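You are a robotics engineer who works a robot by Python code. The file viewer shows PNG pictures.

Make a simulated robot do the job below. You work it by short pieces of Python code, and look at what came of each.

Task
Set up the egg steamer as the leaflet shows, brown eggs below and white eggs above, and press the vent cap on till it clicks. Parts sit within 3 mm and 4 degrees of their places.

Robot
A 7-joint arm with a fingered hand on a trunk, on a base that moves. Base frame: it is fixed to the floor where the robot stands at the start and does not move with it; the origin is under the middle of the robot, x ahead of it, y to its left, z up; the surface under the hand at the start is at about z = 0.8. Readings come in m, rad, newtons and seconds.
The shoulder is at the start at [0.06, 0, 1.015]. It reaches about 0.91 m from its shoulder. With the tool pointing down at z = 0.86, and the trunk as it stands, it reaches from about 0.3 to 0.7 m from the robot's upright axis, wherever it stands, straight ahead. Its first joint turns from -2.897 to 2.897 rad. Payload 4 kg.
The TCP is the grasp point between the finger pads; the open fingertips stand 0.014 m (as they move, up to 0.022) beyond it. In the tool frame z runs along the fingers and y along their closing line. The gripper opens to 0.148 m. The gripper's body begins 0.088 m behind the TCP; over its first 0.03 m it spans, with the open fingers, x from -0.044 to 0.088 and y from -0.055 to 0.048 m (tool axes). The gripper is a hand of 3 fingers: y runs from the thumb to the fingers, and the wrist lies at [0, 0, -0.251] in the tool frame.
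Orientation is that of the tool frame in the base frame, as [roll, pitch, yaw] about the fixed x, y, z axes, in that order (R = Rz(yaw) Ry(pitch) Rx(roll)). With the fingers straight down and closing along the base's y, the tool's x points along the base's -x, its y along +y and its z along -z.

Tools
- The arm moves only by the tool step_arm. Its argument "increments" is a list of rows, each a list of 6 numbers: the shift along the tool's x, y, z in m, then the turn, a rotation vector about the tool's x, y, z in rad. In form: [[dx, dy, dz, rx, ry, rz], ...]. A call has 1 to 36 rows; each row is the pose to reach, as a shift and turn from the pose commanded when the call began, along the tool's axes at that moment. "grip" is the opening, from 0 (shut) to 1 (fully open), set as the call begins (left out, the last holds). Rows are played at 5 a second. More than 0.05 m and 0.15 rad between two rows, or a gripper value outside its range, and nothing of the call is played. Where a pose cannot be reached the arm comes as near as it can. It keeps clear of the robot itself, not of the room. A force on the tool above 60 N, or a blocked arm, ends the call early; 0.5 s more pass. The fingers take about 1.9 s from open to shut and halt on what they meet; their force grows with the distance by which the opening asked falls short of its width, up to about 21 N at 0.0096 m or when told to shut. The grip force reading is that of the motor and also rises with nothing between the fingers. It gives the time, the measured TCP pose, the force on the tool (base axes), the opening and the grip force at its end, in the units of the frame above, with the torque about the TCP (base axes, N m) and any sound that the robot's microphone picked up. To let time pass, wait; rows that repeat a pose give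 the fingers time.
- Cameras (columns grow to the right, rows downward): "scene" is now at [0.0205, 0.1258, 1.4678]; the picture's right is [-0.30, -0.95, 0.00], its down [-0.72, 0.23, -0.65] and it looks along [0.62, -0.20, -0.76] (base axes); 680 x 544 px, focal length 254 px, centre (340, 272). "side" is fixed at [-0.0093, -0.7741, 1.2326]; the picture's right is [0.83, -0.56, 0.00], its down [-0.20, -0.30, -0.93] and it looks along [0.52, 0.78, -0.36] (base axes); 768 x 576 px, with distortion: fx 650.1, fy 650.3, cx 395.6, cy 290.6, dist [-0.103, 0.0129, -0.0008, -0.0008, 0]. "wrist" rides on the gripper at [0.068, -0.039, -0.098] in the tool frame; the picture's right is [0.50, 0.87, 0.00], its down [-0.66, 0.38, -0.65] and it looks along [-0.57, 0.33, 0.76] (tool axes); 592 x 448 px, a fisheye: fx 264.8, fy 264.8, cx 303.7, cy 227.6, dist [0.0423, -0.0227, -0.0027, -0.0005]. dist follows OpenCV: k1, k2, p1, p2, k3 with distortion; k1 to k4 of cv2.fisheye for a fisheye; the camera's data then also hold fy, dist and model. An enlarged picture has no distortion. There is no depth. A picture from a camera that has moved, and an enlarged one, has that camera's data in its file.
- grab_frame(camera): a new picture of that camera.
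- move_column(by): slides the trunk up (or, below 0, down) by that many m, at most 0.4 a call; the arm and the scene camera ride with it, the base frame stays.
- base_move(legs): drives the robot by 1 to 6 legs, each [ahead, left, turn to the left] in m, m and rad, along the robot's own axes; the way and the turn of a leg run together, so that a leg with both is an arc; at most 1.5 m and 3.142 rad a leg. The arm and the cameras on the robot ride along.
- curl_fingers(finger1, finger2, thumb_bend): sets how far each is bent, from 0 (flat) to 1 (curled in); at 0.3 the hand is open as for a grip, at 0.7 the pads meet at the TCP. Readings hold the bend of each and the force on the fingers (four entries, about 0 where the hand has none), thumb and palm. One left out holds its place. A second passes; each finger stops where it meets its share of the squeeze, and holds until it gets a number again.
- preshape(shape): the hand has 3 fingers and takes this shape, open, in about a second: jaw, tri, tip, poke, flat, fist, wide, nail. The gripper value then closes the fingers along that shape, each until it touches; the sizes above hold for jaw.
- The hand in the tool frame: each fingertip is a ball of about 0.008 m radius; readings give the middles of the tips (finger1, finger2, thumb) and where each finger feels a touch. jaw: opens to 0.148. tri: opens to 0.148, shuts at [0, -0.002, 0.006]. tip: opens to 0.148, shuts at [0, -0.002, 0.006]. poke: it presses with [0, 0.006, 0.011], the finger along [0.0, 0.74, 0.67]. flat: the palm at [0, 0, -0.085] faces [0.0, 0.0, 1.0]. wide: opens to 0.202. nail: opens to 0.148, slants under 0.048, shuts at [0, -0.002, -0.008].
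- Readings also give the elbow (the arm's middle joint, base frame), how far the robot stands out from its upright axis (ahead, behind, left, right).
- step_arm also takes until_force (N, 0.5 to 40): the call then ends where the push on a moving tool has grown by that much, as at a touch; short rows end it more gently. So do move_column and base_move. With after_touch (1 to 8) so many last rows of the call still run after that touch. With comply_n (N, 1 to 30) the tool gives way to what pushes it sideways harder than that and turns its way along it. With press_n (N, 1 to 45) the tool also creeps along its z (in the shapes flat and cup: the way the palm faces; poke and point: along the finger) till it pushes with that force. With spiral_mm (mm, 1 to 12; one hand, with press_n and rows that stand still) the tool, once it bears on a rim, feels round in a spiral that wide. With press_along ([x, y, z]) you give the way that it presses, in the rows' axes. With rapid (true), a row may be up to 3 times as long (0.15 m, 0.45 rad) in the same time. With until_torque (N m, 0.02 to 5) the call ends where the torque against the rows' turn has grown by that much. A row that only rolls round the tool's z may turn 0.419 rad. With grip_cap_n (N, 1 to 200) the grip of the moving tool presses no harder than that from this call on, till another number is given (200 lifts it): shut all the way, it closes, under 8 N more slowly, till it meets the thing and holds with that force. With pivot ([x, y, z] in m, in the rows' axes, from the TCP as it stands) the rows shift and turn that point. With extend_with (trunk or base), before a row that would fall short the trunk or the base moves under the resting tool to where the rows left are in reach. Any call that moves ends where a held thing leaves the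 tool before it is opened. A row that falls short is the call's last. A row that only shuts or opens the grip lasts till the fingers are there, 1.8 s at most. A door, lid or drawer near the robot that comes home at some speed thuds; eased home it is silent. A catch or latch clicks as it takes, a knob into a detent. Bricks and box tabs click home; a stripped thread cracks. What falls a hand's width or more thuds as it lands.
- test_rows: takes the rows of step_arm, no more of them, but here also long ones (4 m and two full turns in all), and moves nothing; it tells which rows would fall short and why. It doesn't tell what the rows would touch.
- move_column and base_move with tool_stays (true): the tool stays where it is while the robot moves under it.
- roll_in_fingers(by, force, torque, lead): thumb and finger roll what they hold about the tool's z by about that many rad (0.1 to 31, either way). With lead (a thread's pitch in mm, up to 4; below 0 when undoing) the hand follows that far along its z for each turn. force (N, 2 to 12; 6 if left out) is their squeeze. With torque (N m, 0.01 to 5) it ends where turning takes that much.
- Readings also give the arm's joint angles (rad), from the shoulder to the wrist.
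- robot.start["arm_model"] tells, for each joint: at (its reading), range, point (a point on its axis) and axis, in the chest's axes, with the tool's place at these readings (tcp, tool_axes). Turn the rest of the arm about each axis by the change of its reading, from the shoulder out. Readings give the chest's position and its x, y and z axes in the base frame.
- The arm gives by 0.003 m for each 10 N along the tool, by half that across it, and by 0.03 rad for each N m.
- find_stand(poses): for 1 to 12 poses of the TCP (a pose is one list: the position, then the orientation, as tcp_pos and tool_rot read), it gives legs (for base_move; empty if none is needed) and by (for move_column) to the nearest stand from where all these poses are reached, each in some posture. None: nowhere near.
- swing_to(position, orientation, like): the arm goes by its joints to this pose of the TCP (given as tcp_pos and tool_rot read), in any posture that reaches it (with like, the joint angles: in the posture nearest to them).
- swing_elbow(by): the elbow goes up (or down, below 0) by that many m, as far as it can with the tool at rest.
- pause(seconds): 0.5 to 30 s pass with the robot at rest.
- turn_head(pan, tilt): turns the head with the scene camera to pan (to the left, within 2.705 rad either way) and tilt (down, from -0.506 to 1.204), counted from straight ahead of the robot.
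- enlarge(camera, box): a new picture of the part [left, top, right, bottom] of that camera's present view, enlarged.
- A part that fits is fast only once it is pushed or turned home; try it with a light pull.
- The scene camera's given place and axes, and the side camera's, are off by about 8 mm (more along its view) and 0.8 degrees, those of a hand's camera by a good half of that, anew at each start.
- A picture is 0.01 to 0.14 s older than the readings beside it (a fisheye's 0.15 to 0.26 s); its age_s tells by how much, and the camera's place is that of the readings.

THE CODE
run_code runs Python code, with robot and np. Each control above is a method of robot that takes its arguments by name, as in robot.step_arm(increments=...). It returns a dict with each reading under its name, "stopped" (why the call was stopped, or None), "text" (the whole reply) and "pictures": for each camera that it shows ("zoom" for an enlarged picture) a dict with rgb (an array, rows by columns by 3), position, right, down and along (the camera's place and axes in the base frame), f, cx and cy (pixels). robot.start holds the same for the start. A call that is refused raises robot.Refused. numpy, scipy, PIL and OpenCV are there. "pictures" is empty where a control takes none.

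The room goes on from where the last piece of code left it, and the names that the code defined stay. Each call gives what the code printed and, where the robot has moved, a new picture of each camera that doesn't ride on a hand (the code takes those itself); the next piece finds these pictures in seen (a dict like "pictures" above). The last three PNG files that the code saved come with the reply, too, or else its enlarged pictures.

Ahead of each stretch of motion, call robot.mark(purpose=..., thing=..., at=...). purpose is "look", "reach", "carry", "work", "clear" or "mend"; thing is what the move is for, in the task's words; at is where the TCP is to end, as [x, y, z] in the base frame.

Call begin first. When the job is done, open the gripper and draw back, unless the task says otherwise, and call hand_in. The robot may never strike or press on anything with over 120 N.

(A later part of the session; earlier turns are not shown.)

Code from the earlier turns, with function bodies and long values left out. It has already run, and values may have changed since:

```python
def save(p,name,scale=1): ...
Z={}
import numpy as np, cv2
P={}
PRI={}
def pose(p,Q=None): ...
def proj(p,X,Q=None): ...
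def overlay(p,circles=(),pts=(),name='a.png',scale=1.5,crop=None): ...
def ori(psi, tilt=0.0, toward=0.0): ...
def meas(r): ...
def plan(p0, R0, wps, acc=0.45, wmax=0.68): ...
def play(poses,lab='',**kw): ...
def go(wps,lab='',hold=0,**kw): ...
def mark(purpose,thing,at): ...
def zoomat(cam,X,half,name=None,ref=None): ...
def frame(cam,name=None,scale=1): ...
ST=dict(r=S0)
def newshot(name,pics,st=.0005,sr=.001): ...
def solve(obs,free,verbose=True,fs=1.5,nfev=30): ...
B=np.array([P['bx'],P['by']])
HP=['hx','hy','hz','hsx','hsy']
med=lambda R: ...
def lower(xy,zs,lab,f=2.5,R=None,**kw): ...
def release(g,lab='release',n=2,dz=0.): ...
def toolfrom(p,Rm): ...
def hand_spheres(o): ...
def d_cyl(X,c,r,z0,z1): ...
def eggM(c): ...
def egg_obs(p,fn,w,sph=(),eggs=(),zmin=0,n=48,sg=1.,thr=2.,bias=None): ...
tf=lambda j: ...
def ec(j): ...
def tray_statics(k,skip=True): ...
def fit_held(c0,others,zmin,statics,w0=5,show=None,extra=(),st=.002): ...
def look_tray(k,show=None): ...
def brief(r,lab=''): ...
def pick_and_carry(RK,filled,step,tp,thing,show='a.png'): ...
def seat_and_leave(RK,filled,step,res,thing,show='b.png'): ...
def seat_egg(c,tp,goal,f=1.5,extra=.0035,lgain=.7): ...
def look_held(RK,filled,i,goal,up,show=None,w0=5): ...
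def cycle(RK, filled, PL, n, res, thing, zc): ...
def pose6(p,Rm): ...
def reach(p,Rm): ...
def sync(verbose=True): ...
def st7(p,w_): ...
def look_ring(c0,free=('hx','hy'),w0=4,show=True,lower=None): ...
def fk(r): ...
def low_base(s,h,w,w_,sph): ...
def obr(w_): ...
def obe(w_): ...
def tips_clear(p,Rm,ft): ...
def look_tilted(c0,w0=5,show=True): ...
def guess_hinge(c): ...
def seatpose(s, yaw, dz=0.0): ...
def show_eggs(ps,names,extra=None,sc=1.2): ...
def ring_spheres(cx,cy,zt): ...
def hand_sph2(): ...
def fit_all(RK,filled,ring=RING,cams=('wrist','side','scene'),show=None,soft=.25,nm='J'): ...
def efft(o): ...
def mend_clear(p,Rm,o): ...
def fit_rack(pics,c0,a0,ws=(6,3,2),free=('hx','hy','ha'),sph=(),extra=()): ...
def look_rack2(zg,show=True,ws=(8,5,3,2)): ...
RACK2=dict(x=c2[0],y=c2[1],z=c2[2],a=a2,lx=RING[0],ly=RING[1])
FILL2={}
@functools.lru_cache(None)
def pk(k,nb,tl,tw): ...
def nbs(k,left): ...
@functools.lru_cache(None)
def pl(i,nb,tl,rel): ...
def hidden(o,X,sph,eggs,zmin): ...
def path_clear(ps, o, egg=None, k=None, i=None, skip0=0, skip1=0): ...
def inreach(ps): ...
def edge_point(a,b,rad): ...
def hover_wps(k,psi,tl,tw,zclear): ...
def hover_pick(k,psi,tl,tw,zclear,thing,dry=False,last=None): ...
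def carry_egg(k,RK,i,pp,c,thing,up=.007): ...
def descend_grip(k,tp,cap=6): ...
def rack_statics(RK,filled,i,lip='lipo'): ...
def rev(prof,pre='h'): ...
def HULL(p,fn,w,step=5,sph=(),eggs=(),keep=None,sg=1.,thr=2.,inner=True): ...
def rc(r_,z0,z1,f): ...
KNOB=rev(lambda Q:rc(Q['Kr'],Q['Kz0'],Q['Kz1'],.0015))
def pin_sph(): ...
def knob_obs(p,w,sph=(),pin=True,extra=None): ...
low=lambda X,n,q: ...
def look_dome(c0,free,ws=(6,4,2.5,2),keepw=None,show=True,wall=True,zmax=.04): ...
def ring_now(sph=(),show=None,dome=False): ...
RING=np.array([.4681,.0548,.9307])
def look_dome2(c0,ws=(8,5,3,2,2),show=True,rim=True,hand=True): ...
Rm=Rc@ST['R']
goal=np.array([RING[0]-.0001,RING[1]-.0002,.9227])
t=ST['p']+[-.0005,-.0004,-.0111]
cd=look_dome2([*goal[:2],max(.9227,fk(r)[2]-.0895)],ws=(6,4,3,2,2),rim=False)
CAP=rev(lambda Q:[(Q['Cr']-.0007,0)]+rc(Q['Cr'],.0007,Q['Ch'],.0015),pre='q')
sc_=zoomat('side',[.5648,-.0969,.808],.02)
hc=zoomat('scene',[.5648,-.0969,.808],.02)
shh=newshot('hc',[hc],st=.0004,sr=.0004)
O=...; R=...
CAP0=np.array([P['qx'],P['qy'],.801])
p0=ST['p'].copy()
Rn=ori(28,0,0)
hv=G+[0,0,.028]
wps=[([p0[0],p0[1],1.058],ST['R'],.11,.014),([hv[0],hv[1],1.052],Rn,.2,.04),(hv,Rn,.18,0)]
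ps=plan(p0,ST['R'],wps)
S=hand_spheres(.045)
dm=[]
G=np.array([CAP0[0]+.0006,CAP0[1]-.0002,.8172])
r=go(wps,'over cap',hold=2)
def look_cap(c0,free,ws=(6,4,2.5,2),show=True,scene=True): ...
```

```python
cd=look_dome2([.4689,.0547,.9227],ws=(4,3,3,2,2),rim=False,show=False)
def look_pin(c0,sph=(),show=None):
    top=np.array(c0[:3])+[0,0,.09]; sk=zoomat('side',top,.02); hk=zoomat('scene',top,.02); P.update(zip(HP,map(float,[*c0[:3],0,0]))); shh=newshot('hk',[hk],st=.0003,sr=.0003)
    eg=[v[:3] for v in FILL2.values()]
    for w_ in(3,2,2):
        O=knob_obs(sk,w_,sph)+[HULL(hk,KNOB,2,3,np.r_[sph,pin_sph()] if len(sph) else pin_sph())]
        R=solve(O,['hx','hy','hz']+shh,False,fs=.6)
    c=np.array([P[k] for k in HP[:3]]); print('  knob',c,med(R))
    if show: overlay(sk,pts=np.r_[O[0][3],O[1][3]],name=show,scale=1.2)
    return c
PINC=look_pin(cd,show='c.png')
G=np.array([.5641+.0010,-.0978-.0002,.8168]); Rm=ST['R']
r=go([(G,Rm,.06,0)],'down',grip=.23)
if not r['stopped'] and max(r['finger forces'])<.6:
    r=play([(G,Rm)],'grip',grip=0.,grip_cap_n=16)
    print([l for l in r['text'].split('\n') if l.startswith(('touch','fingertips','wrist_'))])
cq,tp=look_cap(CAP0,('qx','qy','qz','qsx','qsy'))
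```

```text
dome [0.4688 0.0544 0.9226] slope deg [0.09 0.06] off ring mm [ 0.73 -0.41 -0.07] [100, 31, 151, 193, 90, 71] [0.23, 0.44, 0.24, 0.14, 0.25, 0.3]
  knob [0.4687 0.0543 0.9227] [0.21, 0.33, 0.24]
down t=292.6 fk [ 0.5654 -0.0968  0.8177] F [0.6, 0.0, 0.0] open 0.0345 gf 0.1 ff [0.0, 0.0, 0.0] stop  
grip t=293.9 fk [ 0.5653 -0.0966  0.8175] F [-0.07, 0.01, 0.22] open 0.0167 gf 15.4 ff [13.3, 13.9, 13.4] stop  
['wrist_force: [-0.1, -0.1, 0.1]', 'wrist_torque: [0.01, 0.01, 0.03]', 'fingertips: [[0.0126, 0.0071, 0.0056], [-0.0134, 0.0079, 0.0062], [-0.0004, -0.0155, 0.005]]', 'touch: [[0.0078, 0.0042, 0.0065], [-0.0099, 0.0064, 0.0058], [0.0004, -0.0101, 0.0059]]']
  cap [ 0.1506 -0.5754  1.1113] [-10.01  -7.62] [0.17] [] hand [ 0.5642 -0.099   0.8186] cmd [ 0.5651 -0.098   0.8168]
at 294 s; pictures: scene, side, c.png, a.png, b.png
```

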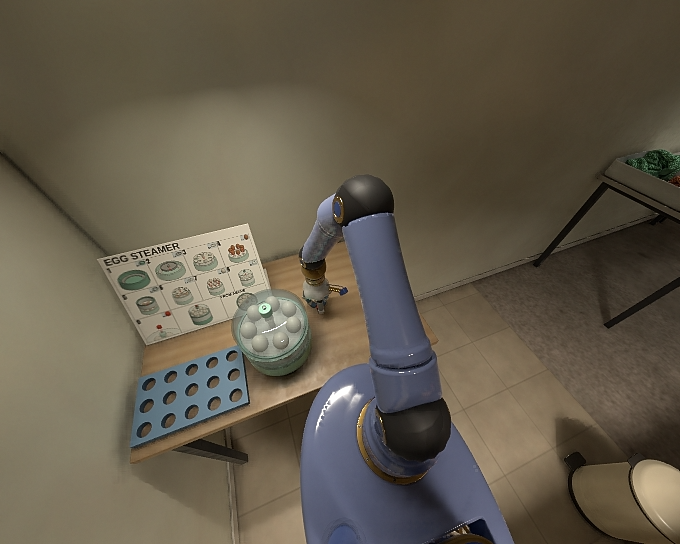

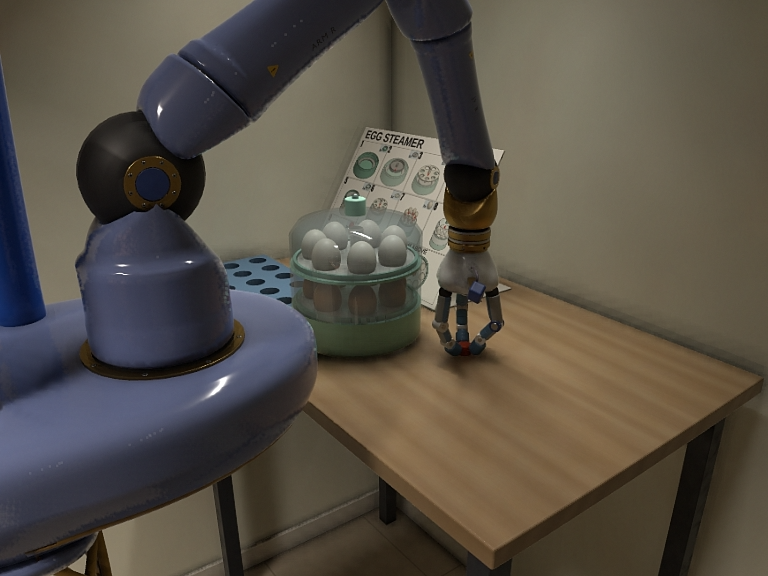

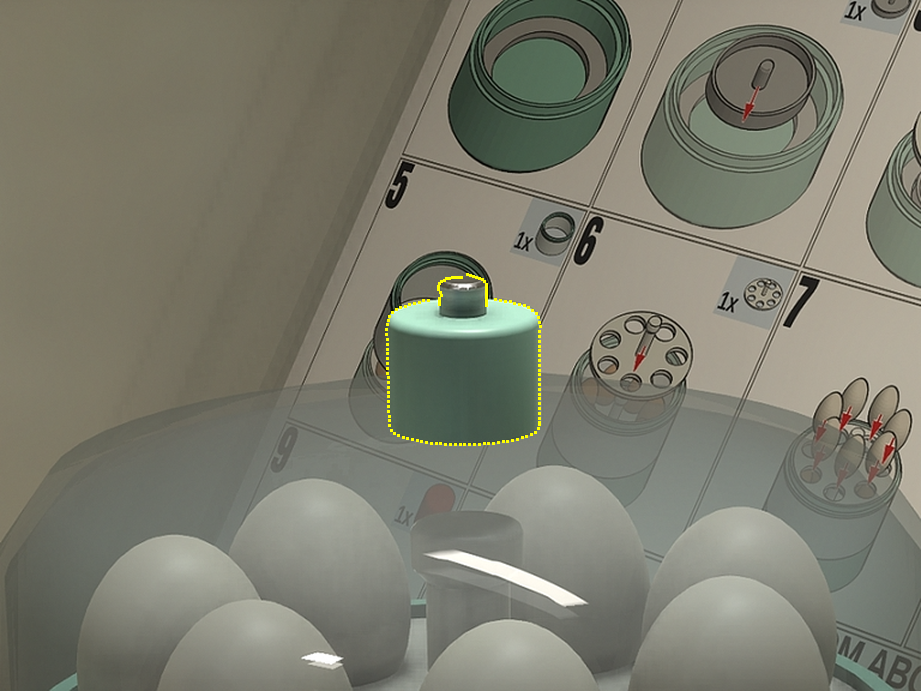

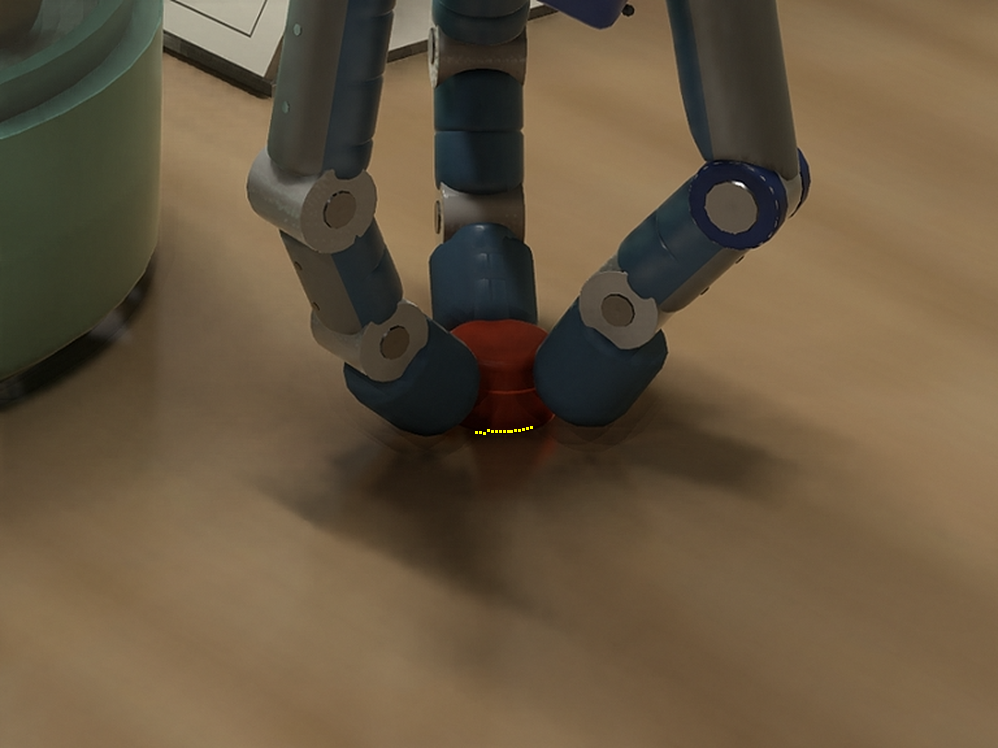

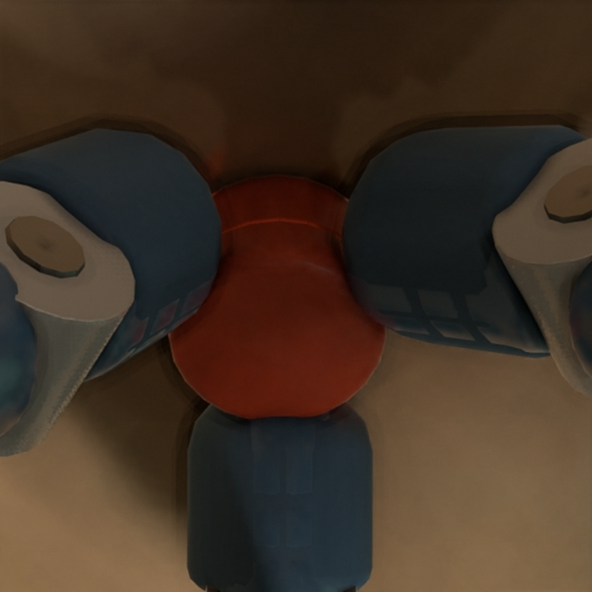

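```python
QP=['qx','qy','qz','qsx','qsy']
def kw_cap(X,n,q):
    a=np.degrees(np.arctan2(n[:,1],np.abs(n[:,0]))); return (a<-58)|((a>8)&(a<42))
ks_cap=lambda X,n,q:np.abs(n[:,1])>.80
P.update(zip(QP,[.5641,-.0978,.801,0.,0.])); PRI['qsx']=PRI['qsy']=(0,.02)
wz=Z['wlz']; sh=newshot('wl',[Z['wl'],wz],st=.003,sr=.001)
for w_ in(20,10,5,3): Ow=[HULL(wz,CAP,w_,5,keep=kw_cap,inner=False)]; Rw=solve(Ow,sh[:3],False,fs=1.)
Os=HULL(Z['sk'],CAP,3,3,keep=ks_cap,inner=False); print(med(Rw),np.round(Os[2](P),1),toolfrom(wz,meas(ST['r'])[1]))
o_,A_=pose(wz); Rt=meas(ST['r'])[1]; CAPT=Rt.T@(np.array([.5641,-.0978,.801])-o_); print('cap from camera, tool axes',CAPT)
overlay(wz,pts=Ow[0][3],name='c.png',scale=1)
p0=ST['p'].copy(); T=np.array([PINC[0]+.0006,PINC[1]-.0003,1.0458]); mark('carry','vent cap',[T[0],T[1],1.035])
wps=[([p0[0],p0[1],1.068],Rm,.18,.06),([T[0],T[1],1.066],Rm,.16,.014),(T,Rm,.05,0)]
ps=plan(p0,Rm,wps); S=hand_spheres(.02); dm=[]
for p,R_ in ps:
    X=p+S[:,:3]@R_.T; dm.append([round(float((d_cyl(X,RING,.1015,.8,.9955)-S[:,3]).min())*1000),round(float((d_cyl(X,cd,.0158,.99,1.0265)-S[:,3]).min())*1000)])
print(len(ps),dm)
if inreach(ps) and np.min(dm)>=2:
    r=go(wps,'carry cap',hold=2)
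    mid=[PINC[0],PINC[1],1.025]; s=zoomat('side',mid,.02,'a.png'); w=frame('wrist'); wz=zoomat('wrist',mid,.04,'b.png',ref=w)
```

```text
[0.29] [-0.9 -0.7 -0.5 -0.4 -0.2  0.1 -0.   0.   0.3  0.5  0.3  0.6  0.6  0.5  0.4  0.4  0.3  0.4  0.7  0.6  0.5  0.3  0.4  0.3  0.2  0.2  0.   0.1  0.2  0.6  1.1  1.5  1.6  1.5  1.1  0.5 -0.2 -0.6 -0.6 -0.8 -0.8 -0.8 -1.
 -1.1 -0.4 -0.3 -0.2] [ 0.5629 -0.0978  0.8186]
cap from camera, tool axes [-0.0633  0.0406  0.1148]
16 [[39, 122], [39, 126], [40, 124], [46, 125], [46, 130], [52, 131], [61, 134], [66, 128], [61, 107], [57, 80], [56, 54], [56, 32], [56, 25], [51, 20], [42, 11], [35, 5]]
carry cap t=297.6 fk [0.469  0.0544 1.0459] F [0.53, -0.28, -0.23] open 0.0184 gf 16.2 ff [13.4, 15.3, 13.4] stop
at 298 s; pictures: scene, side, c.png, a.png, b.png
```

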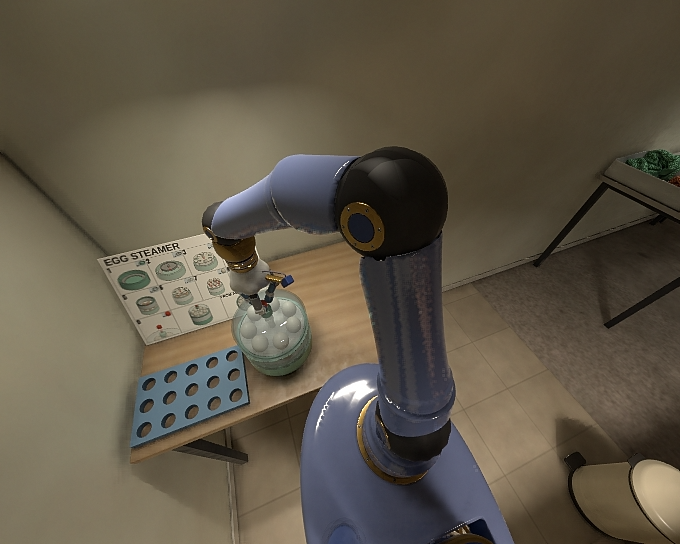

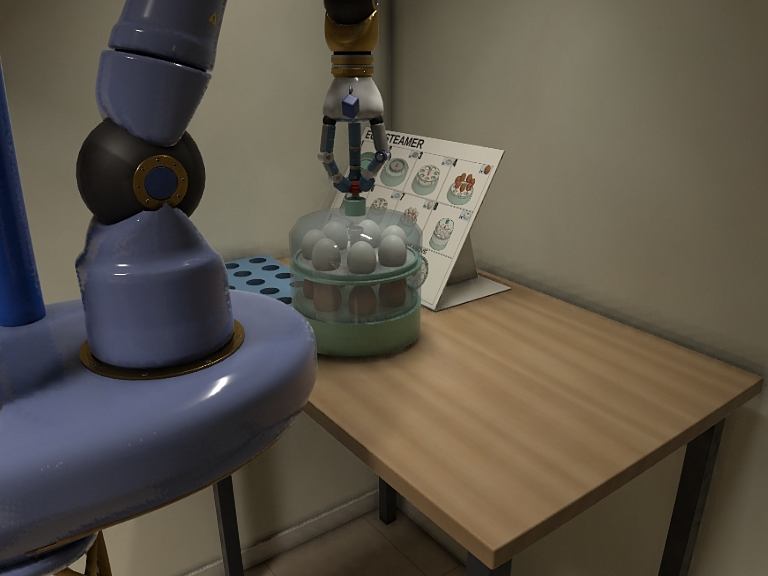

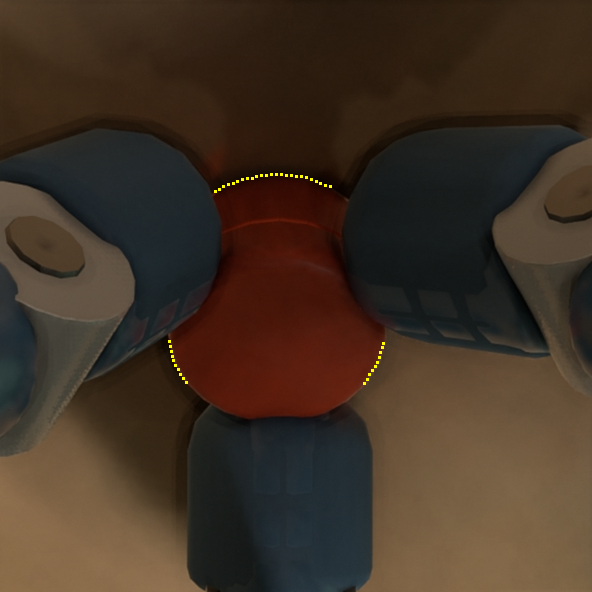

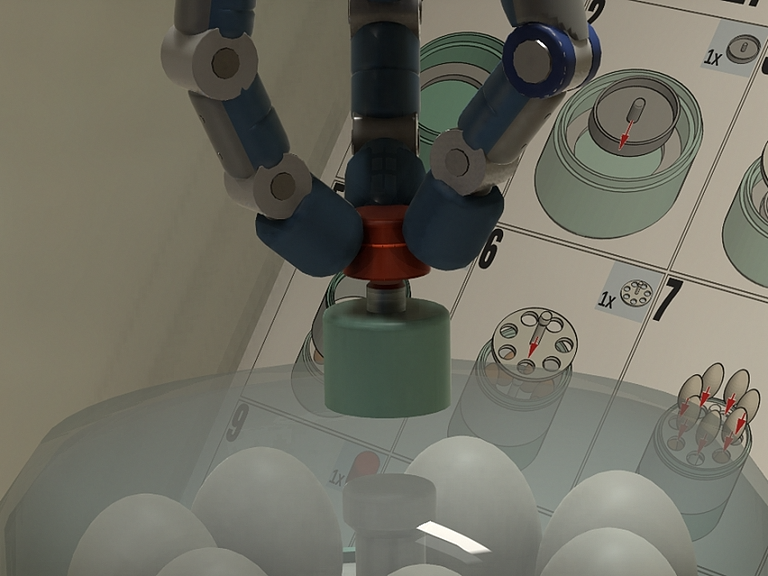

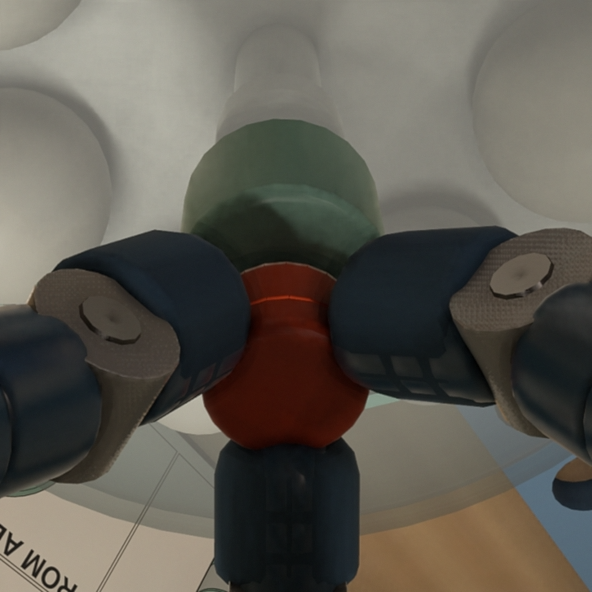

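```python
def look_fit(zb,show=True,fitknob=False,w0=12):
    mid=[PINC[0],PINC[1],1.022]; w=frame('wrist'); wz=zoomat('wrist',mid,.032,ref=w); s=zoomat('side',mid,.02); h=zoomat('scene',mid,.02); Z.update(wl=w,wlz=wz,sk=s,hl=h)
    sh=newshot('wl',[w,wz],st=.003,sr=.001); P.update(zip(HP,map(float,[*PINC,0,0]))); P.update(zip(QP,map(float,[PINC[0],PINC[1],zb,0,0])))
    kk=lambda X,n,q:(n[:,1]<-.25)&(q[:,1]<proj(wz,[[PINC[0],PINC[1],PINC[2]+.076]])[0][1])
    kks=lambda X,n,q:X[:,2]<P['hz']+.090
    ksc=lambda X,n,q:(n[:,1]>.25)&(X[:,2]<P['qz']+.002)|(n[:,1]<-.93)
    if fitknob:
        for w_ in(8,4,2.5): solve([HULL(s,KNOB,w_,4,keep=kks)],['hz'],False,fs=.6)
    for w_ in(w0*2,w0,5): solve([HULL(wz,KNOB,w_,6,keep=kk,inner=False)],sh[:3],False,fs=1.)
    for w_ in(w0,6,3,2.5):
        O=[HULL(wz,KNOB,4,6,keep=kk,inner=False),HULL(wz,CAP,w_*1.3,5,keep=kw_cap,inner=False),HULL(s,CAP,max(2.5,w_*.6),2.5,keep=ksc,inner=False),HULL(s,KNOB,2.5,4,keep=kks)]
        R=solve(O,QP[:3]+sh[:3]+(QP[3:] if w_<5 else [])+(['hz'] if fitknob else []),False,fs=.7)
    c=np.array([P[k] for k in QP]); top=P['hz']+P['Kz1']
    print('  cap off pin mm',np.round((c[:2]-PINC[:2])*1000,2),'above knob top mm %.2f'%((c[2]-top)*1000),'dome z %.4f'%P['hz'],'slope',np.round(np.degrees(c[3:]),1),[len(x) for x in R],med(R),'hand',toolfrom(w,meas(ST['r'])[1]),'cmd',ST['p'])
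    if show:
        overlay(wz,pts=np.r_[O[0][3],O[1][3]],name='b.png',scale=1.3); overlay(s,pts=np.r_[O[2][3],O[3][3]],name='a.png',scale=3,crop=(260,170,510,420)); overlay(h,[(*c[:3],P['Cr']),(*PINC[:2],top,P['Kr'])],name='c.png',scale=3,crop=(240,180,440,370))
    return c
cq=look_fit(1.030)
```

```text
cap off pin mm [0.43 0.11] above knob top mm 9.34 dome z 0.9227 slope [ 0.2 -0.8] [54, 44, 49, 68] [0.27, 0.23, 0.19, 0.1] hand [0.4676 0.0541 1.0454] cmd [0.4693 0.054  1.0458]
at 298 s; pictures: b.png, a.png, c.png
```

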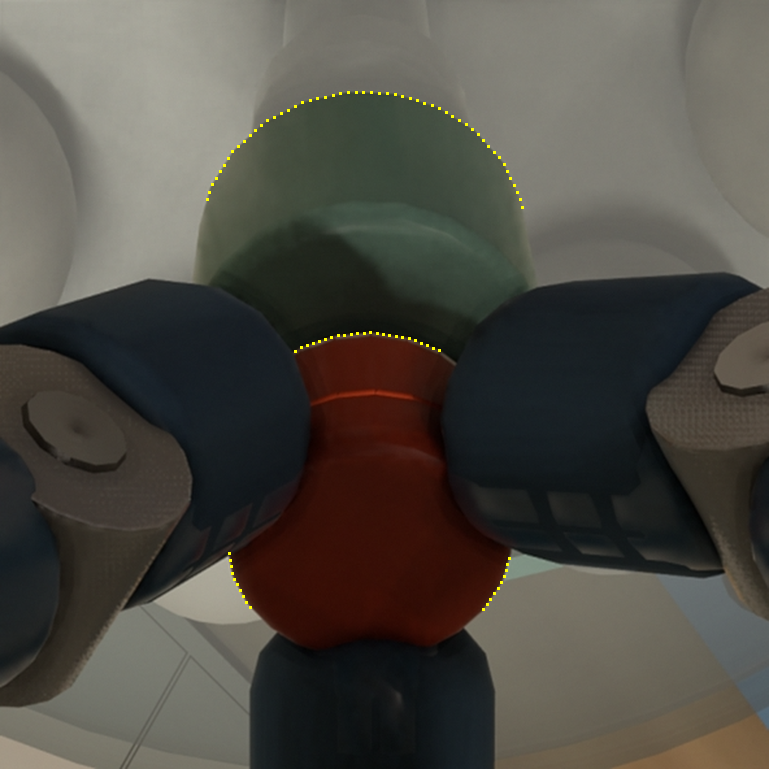

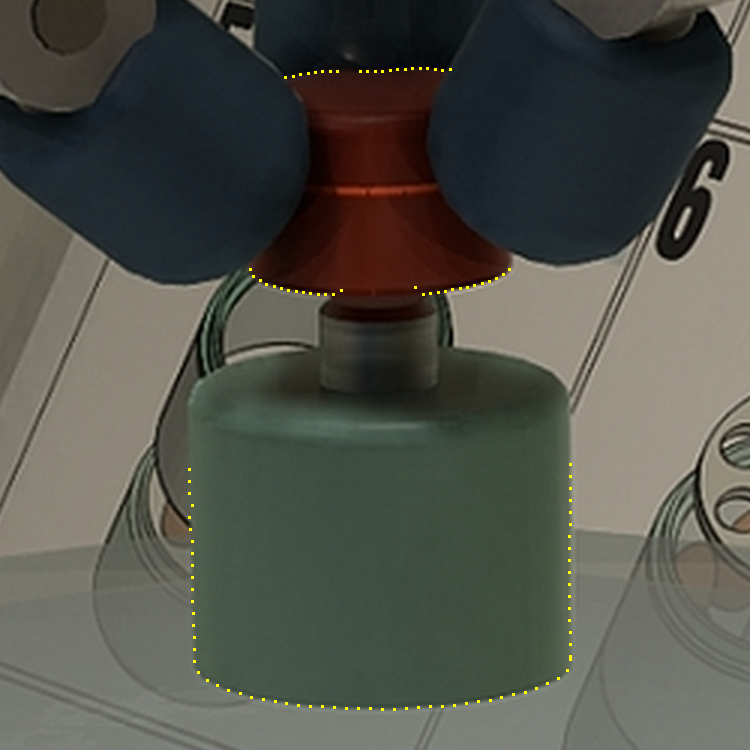

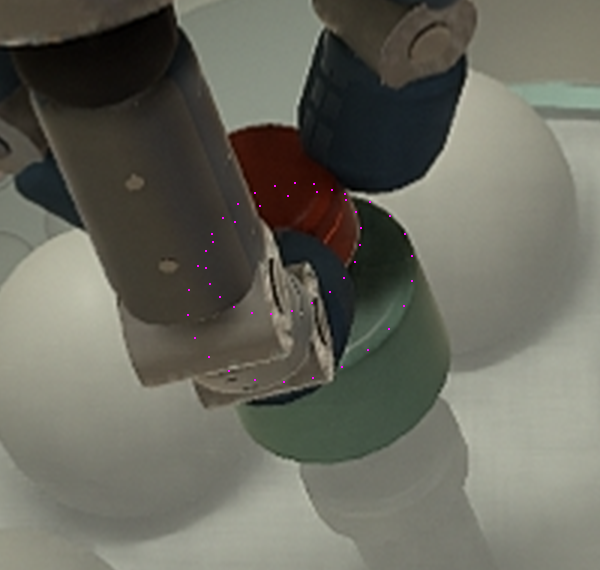

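```python
p0=ST['p'].copy(); xy=p0[:2]+[-.0008,-.0001]
mark('work','vent cap',[xy[0],xy[1],p0[2]-.0093])
r=lower(xy,[p0[2]-z for z in(.0008,.0018,.003,.0043,.0056,.0068,.008,.009,.010,.011)],'cap on pin',f=4)
print(r['text'])
cq=look_fit(1.0287-(p0[2]-fk(r)[2]))
```

```text
cap on pin t=300.4 fk [0.4688 0.0534 1.0371] F [0.4, -0.2, 2.1] open 0.0184 gf 16.1 ff [14.1, 15.6, 13.9] stop stopped in row 10: the force on the tool changed by as much  
t: 300.4
tcp_pos: [0.4701, 0.0545, 1.0373]
tool_rot: [3.141, 0.002, -2.652]
wrist_force: [0.4, -0.2, 2.1]
wrist_torque: [-0.01, 0.01, -0.02]
opening: 0.0184
grasp_force: 16.1
shape: jaw
bend: [0.67, 0.66, 0.65]
finger forces: [14.1, 15.6, 0.1, 0.0, 13.9, 0.0]
fingertips: [[0.0122, 0.0068, 0.0046], [-0.0152, 0.0082, 0.0051], [-0.0004, -0.0155, 0.005]]
touch: [[0.0084, 0.0046, 0.0064], [-0.0105, 0.0058, 0.0057], [-0.0007, -0.0097, 0.0057]]
joint angles: [-0.075, 0.29, 0.555, 1.923, -0.183, 0.976, -1.342]
elbow: [0.2458, -0.131, 1.4408]
joints allow a turn about the tool's z of: [4.538, -2.443]
trunk travel left (down, up): [-0.56, 0.03]
robot x, y, heading: [0.062, -0.1581, 0.002]
stands out: [0.462, 0.342, 0.318, 0.298]
chest position: [0.0625, -0.1607, 1.1248]
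chest axes: [[1.0, 0.0033, 0.0001], [-0.0033, 1.0, 0.0], [-0.0001, 0.0, 1.0]]
head pan, tilt: [-0.305, 0.864]
stopped in row 10: the force on the tool changed by as much as was asked; the commanded pose now lies on the row's line, as far along as the tool got
  cap off pin mm [ 0.27 -0.33] above knob top mm 1.31 dome z 0.9227 slope [ 0.2 -0.8] [53, 42, 58, 68] [0.27, 0.2, 0.46, 0.1] hand [0.4674 0.0537 1.0374] cmd [0.4685 0.0539 1.0373]
at 300 s; pictures: scene, side, b.png, a.png, c.png
```

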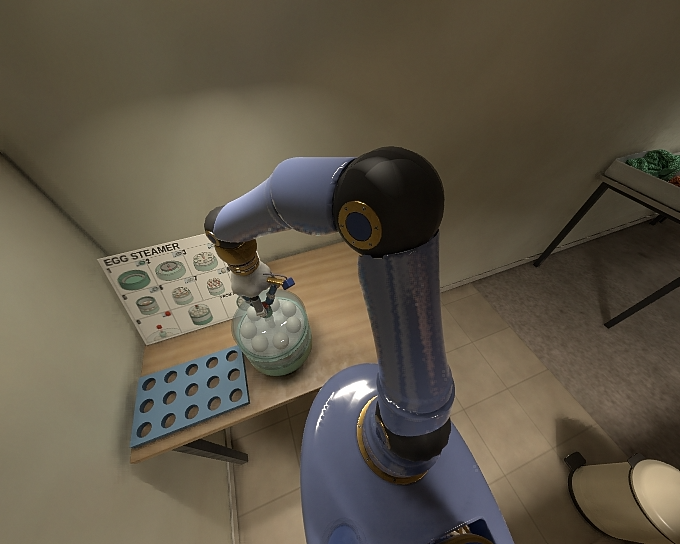

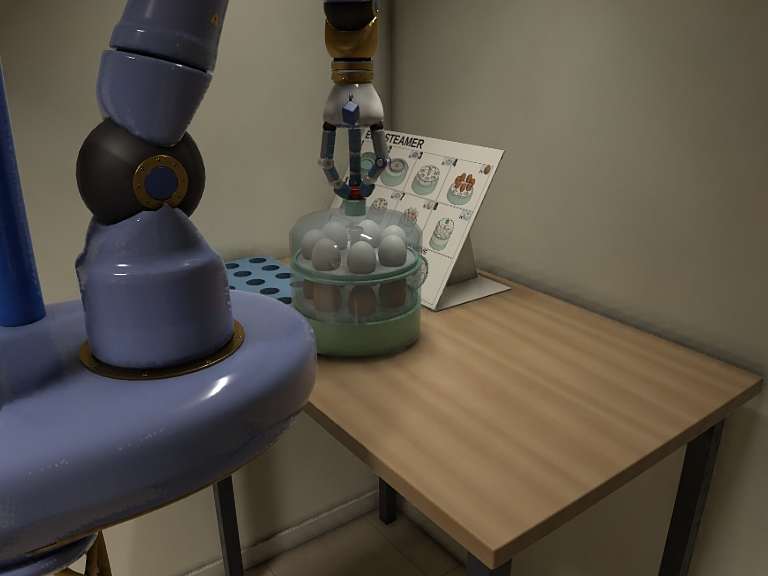

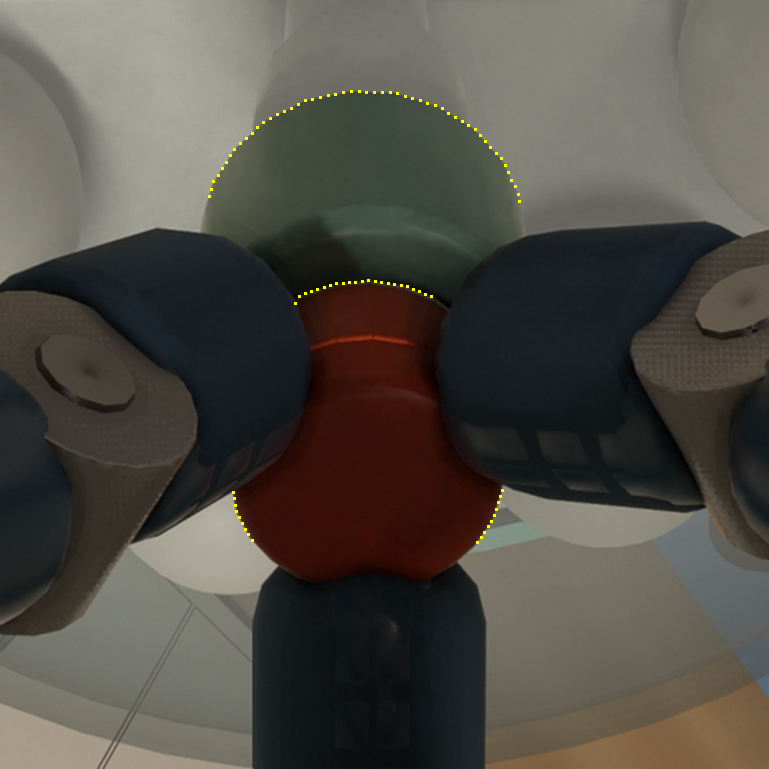

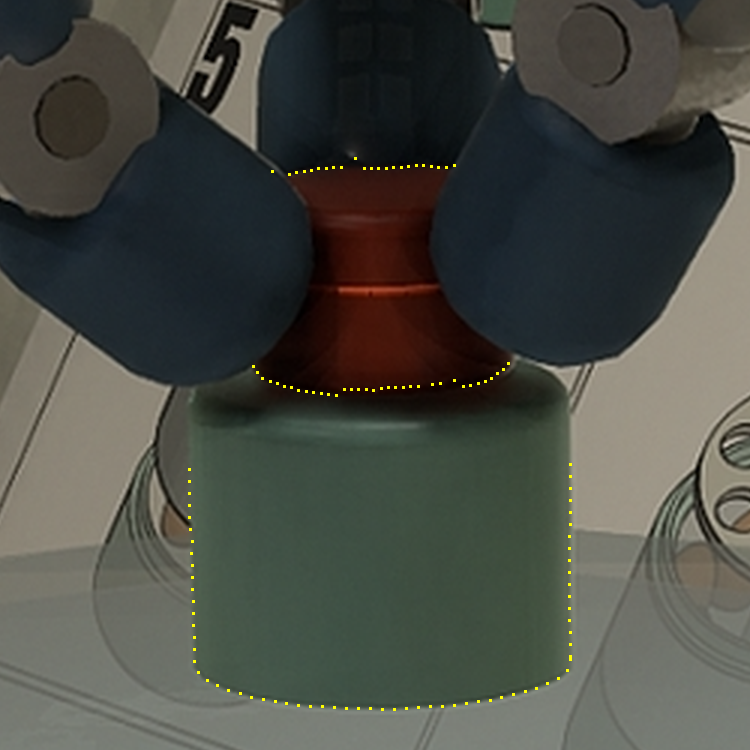

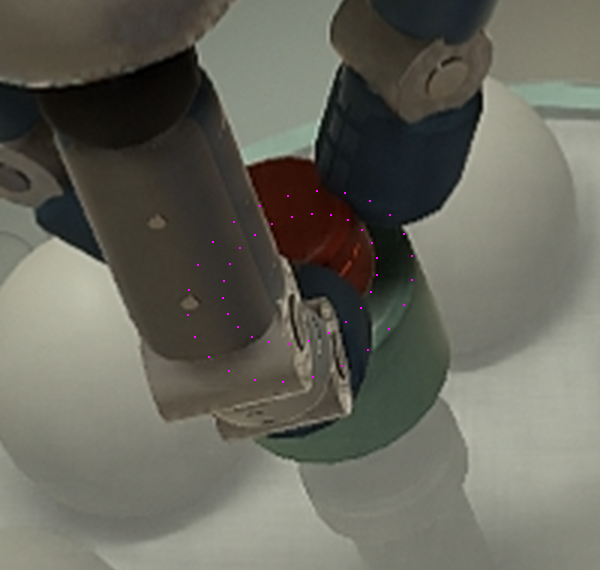

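```python
p0=ST['p'].copy()
r=lower(p0[:2],[p0[2]-z for z in np.arange(1,9)*.0009]+[p0[2]-.0072],'press cap',f=17)
print(r['text'])
cq=look_fit(1.0196)
```

```text
press cap t=302.3 fk [0.4683 0.055  1.0342] F [-0.9, -2.9, 14.2] open 0.0193 gf 16.4 ff [17.1, 17.1, 17.7] stop  ['heard: snap']
t: 302.3
tcp_pos: [0.4675, 0.0531, 1.0354]
tool_rot: [-3.14, 0.003, -2.652]
wrist_force: [-0.9, -2.9, 14.2]
wrist_torque: [-0.01, -0.02, -0.03]
opening: 0.0193
grasp_force: 16.4
shape: jaw
bend: [0.67, 0.66, 0.65]
finger forces: [17.1, 17.1, 0.0, 0.0, 17.7, 0.0]
fingertips: [[0.0122, 0.0068, 0.0046], [-0.0151, 0.0075, 0.0043], [-0.0006, -0.0155, 0.0056]]
touch: [[0.008, 0.0048, 0.0057], [-0.0094, 0.0064, 0.0051], [-0.0003, -0.0109, 0.006]]
joint angles: [-0.08, 0.295, 0.555, 1.927, -0.188, 0.967, -1.335]
elbow: [0.2467, -0.1295, 1.4411]
joints allow a turn about the tool's z of: [4.538, -2.443]
trunk travel left (down, up): [-0.56, 0.03]
robot x, y, heading: [0.062, -0.1582, 0.002]
stands out: [0.461, 0.342, 0.317, 0.298]
chest position: [0.0605, -0.1608, 1.126]
chest axes: [[1.0, 0.0032, 0.0007], [-0.0032, 1.0, 0.0005], [-0.0007, -0.0005, 1.0]]
head pan, tilt: [-0.305, 0.864]
heard: snap
  cap off pin mm [0.04 0.03] above knob top mm 0.01 dome z 0.9227 slope [-0.1 -0.1] [53, 43, 59, 68] [0.27, 0.22, 0.11, 0.1] hand [0.4669 0.0537 1.0353] cmd [0.4685 0.0539 1.0301]
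at 302 s; pictures: scene, side, b.png, a.png, c.png
```

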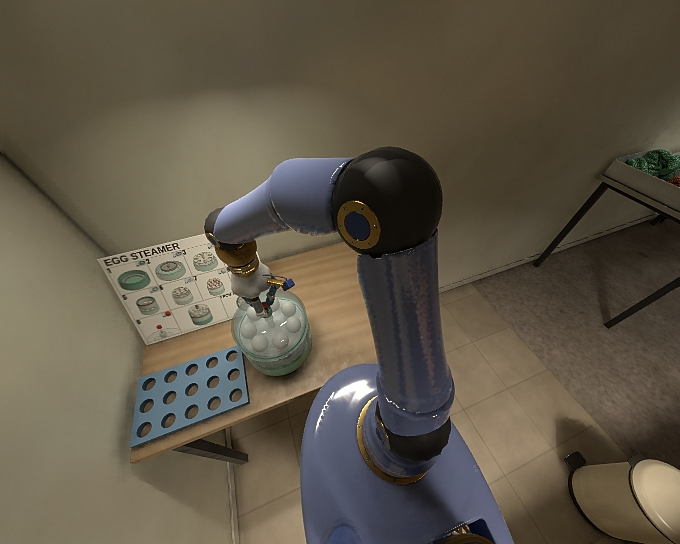

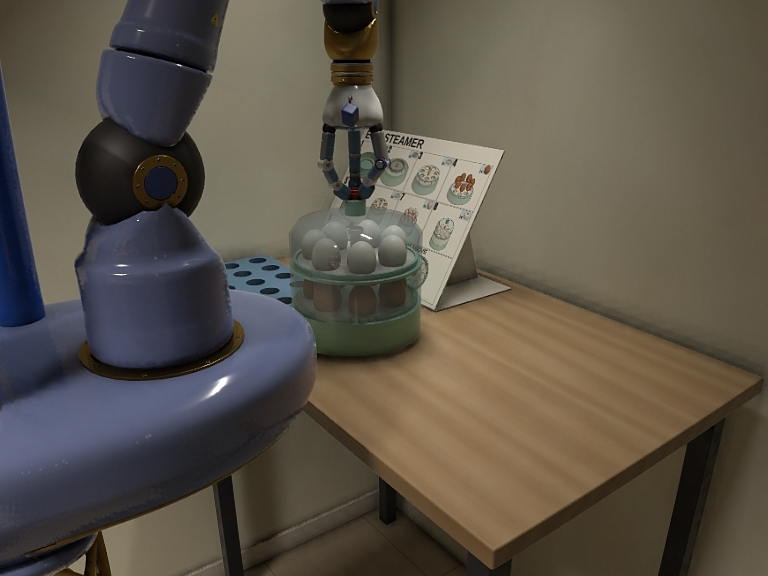

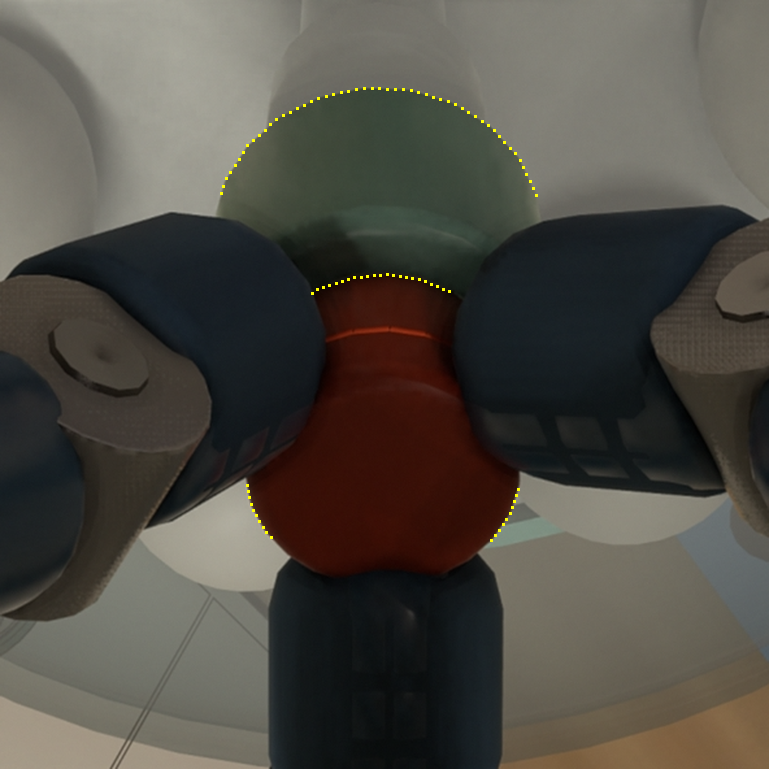

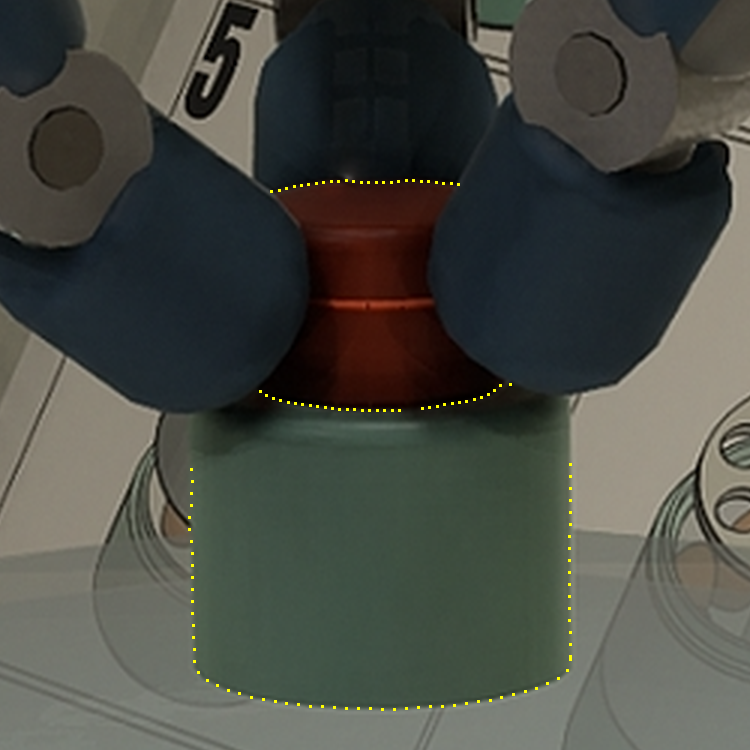

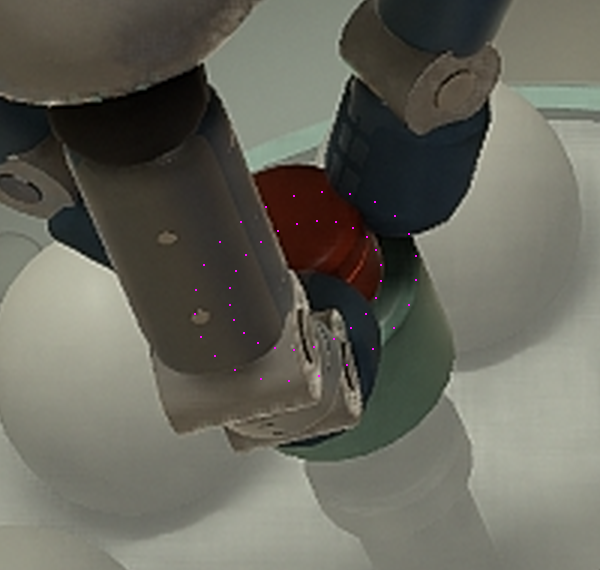

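```python
p0=ST['p'].copy()
r=play([([p0[0],p0[1],z],Rm) for z in(1.0325,1.0348,1.0364,1.0374,1.0374,1.0374)] and [(np.array([p0[0],p0[1],z]),Rm) for z in(1.0325,1.0348,1.0364,1.0374,1.0374,1.0374)],'light pull')
cq=look_fit(1.0205,fitknob=True)
```

```text
light pull t=304.0 fk [0.4683 0.0551 1.0367] F [-0.52, 0.02, -1.91] open 0.0193 gf 15.8 ff [13.9, 14.7, 13.1] stop  
  cap off pin mm [0.06 0.04] above knob top mm -0.04 dome z 0.9228 slope [-0.  -0.3] [53, 43, 58, 68] [0.27, 0.23, 0.18, 0.87] hand [0.4672 0.0538 1.0371] cmd [0.4685 0.0539 1.0374]
at 304 s; pictures: scene, side, b.png, a.png, c.png
```

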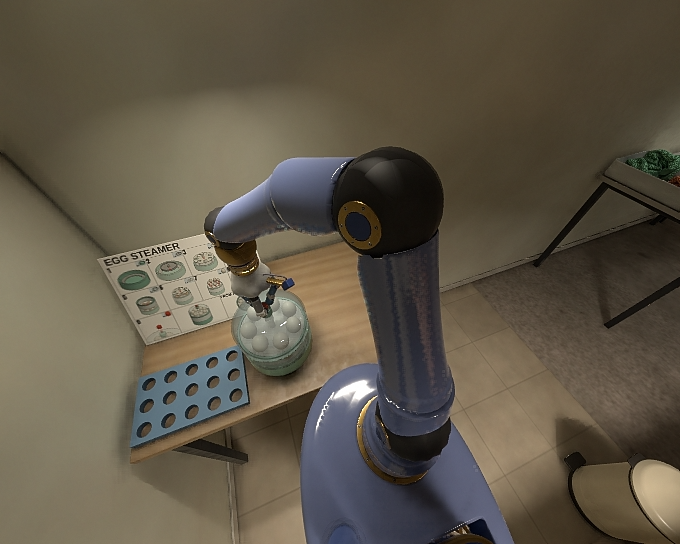

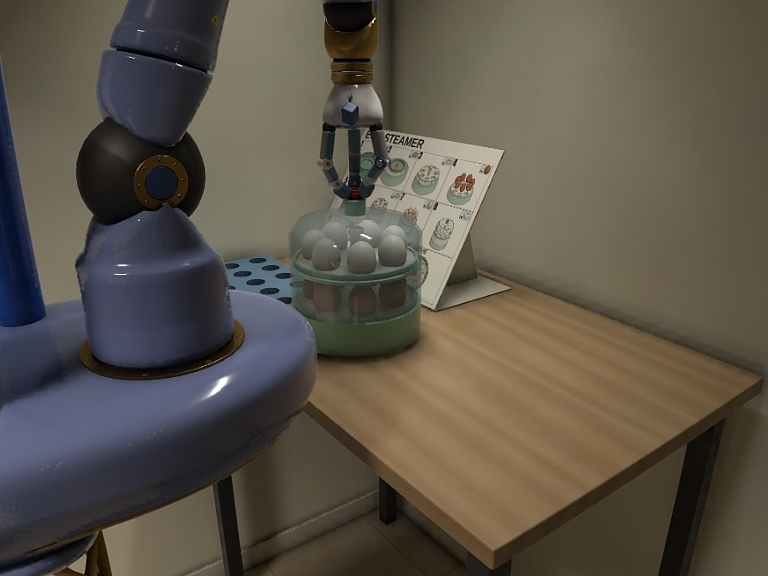

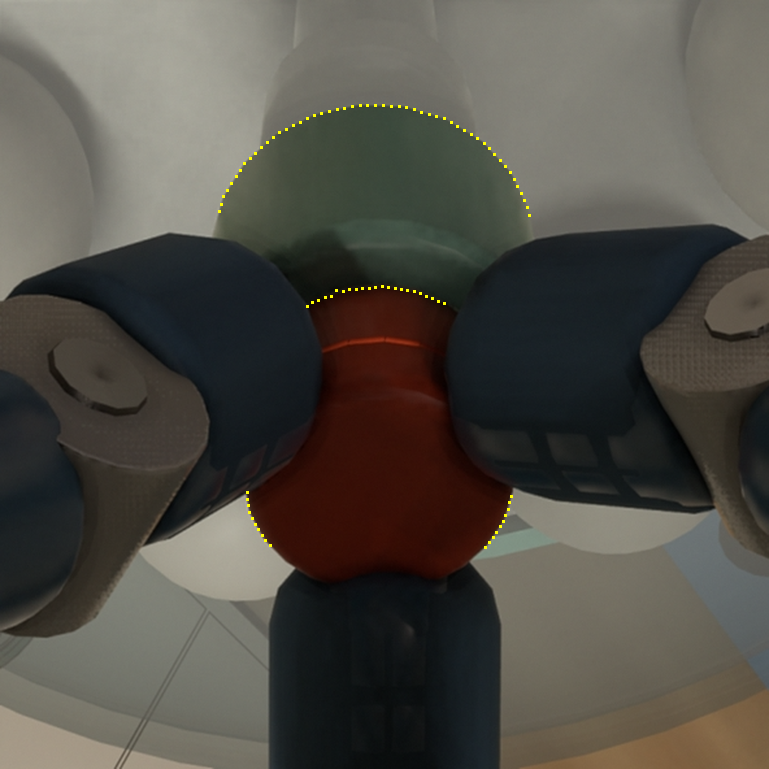

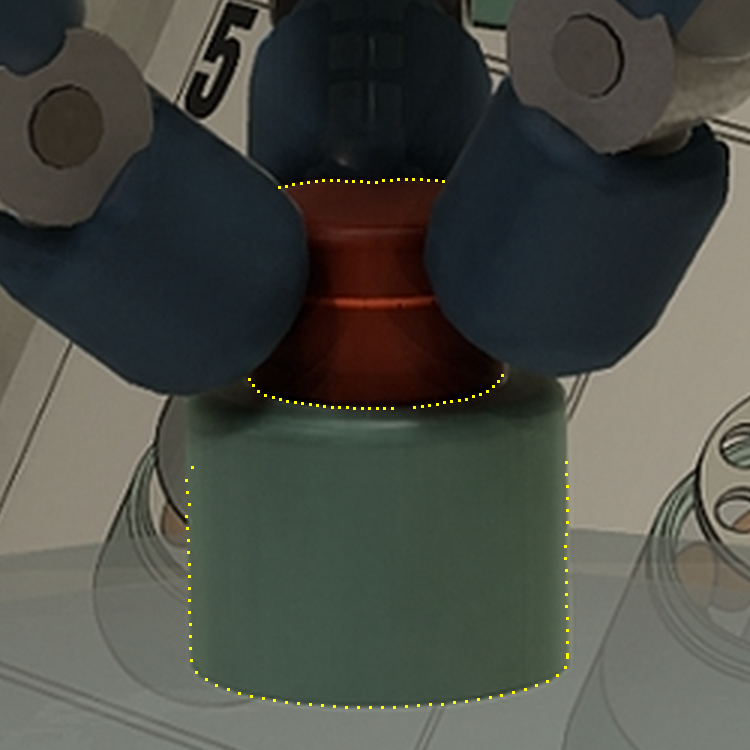

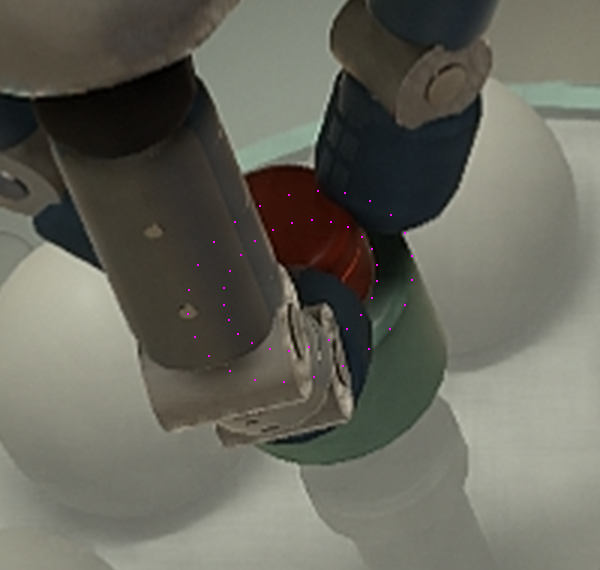

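```python
p0=ST['p'].copy(); E_=np.array([.48,-.17,1.10]); mark('clear','vent cap',E_)
r=play([(p0+[0,0,-.0007],Rm)]*2,'release',grip=.32)
if max(r['finger forces'])<.6:
    r=go([([p0[0],p0[1],1.105],Rm,.12,.03),(E_,Rm,.2,0)],'draw back',grip=.8)
cd=look_dome2([.4685,.0545,.9227],ws=(4,3,3,2,2),rim=False,show=False,hand=False)
print('dome off base mm',np.round((cd[:2]-B)*1000,1))
rg=ring_now(); print('ring off base mm',np.round((rg[:2]-B)*1000,1))
mid=[cd[0],cd[1],1.022]; s=zoomat('side',mid,.02); h=zoomat('scene',mid,.02); P.update(zip(QP,map(float,[cd[0],cd[1],1.0194,0,0])))
for w_ in(4,3,2): R=solve([HULL(s,CAP,w_,2.5),HULL(h,CAP,2,2)],QP,False,fs=.6)
print('cap off dome mm',np.round((np.array([P[k] for k in QP[:3]])-cd[:3]-[0,0,P['Kz1']])*1000,2),np.round(np.degrees([P['qsx'],P['qsy']]),1),med(R))
F2={j:v.copy() for j,v in FILL2.items()}; fit_all(RACK2,F2,cams=('side','scene'),nm='K')
zoomat('side',[*B,.925],.17,'a.png'); zoomat('scene',[*B,.93],.16,'b.png'); save(s,'c.png',1)
```

```text
release t=305.9 fk [0.4695 0.0546 1.0363] F [0.1, 0.0, -0.4] open 0.0483 gf 0.0 ff [0.1, 0.0, 0.0] stop  
draw back t=308.6 fk [ 0.4794 -0.1696  1.0991] F [-0.5, -0.4, 0.2] open 0.1153 gf 0.1 ff [0.0, 0.1, 0.0] stop  
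  dome [0.4688 0.055  0.9226] slope deg [0.1  0.07] off ring mm [ 0.73  0.19 -0.06] [98, 9, 160, 198, 71, 71] [0.17, 1.73, 0.25, 0.15, 0.34, 0.34]
dome off base mm [1.2 1.2]
  ring [0.4681 0.0547 0.9307] [0.12, 0.1, 0.13, 0.24, 0.09]
ring off base mm [0.5 0.9]
cap off dome mm [-0.11 -0.32  0.1 ] [-0.1 -0.2] [0.1, 0.6]
  hole 4 off mm [ 0.1 -0.   0.4] lean [0.7 0.1] = 0.7 [54, 41] [0.1, 0.24]
  hole 5 off mm [0.1 0.  0.3] lean [1.1 0.5] = 1.3 [49, 33] [0.09, 0.1]
  hole 6 off mm [-0.1  0.   0.3] lean [-0.5  0.4] = 0.6 [30, 32] [0.07, 0.12]
  hole 3 off mm [0.  0.  0.4] lean [0.3 0.7] = 0.7 [54, 43] [0.1, 0.11]
  hole 0 off mm [ 0.   0.  -0.3] lean [0.4 0.6] = 0.7 [37, 35] [0.05, 0.14]
  hole 1 off mm [ 0.1 -0.1  0.1] lean [ 0.7 -0.2] = 0.7 [41, 42] [0.1, 0.1]
  hole 2 off mm [ 0.  -0.   0.4] lean [0.2 0.2] = 0.2 [54, 45] [0.09, 0.12]
  common [ 0.   -0.04  0.35] hand [ 0.479  -0.1707  1.1   ] cmd [ 0.48 -0.17  1.1 ]
at 309 s; pictures: scene, side, a.png, b.png, c.png
```

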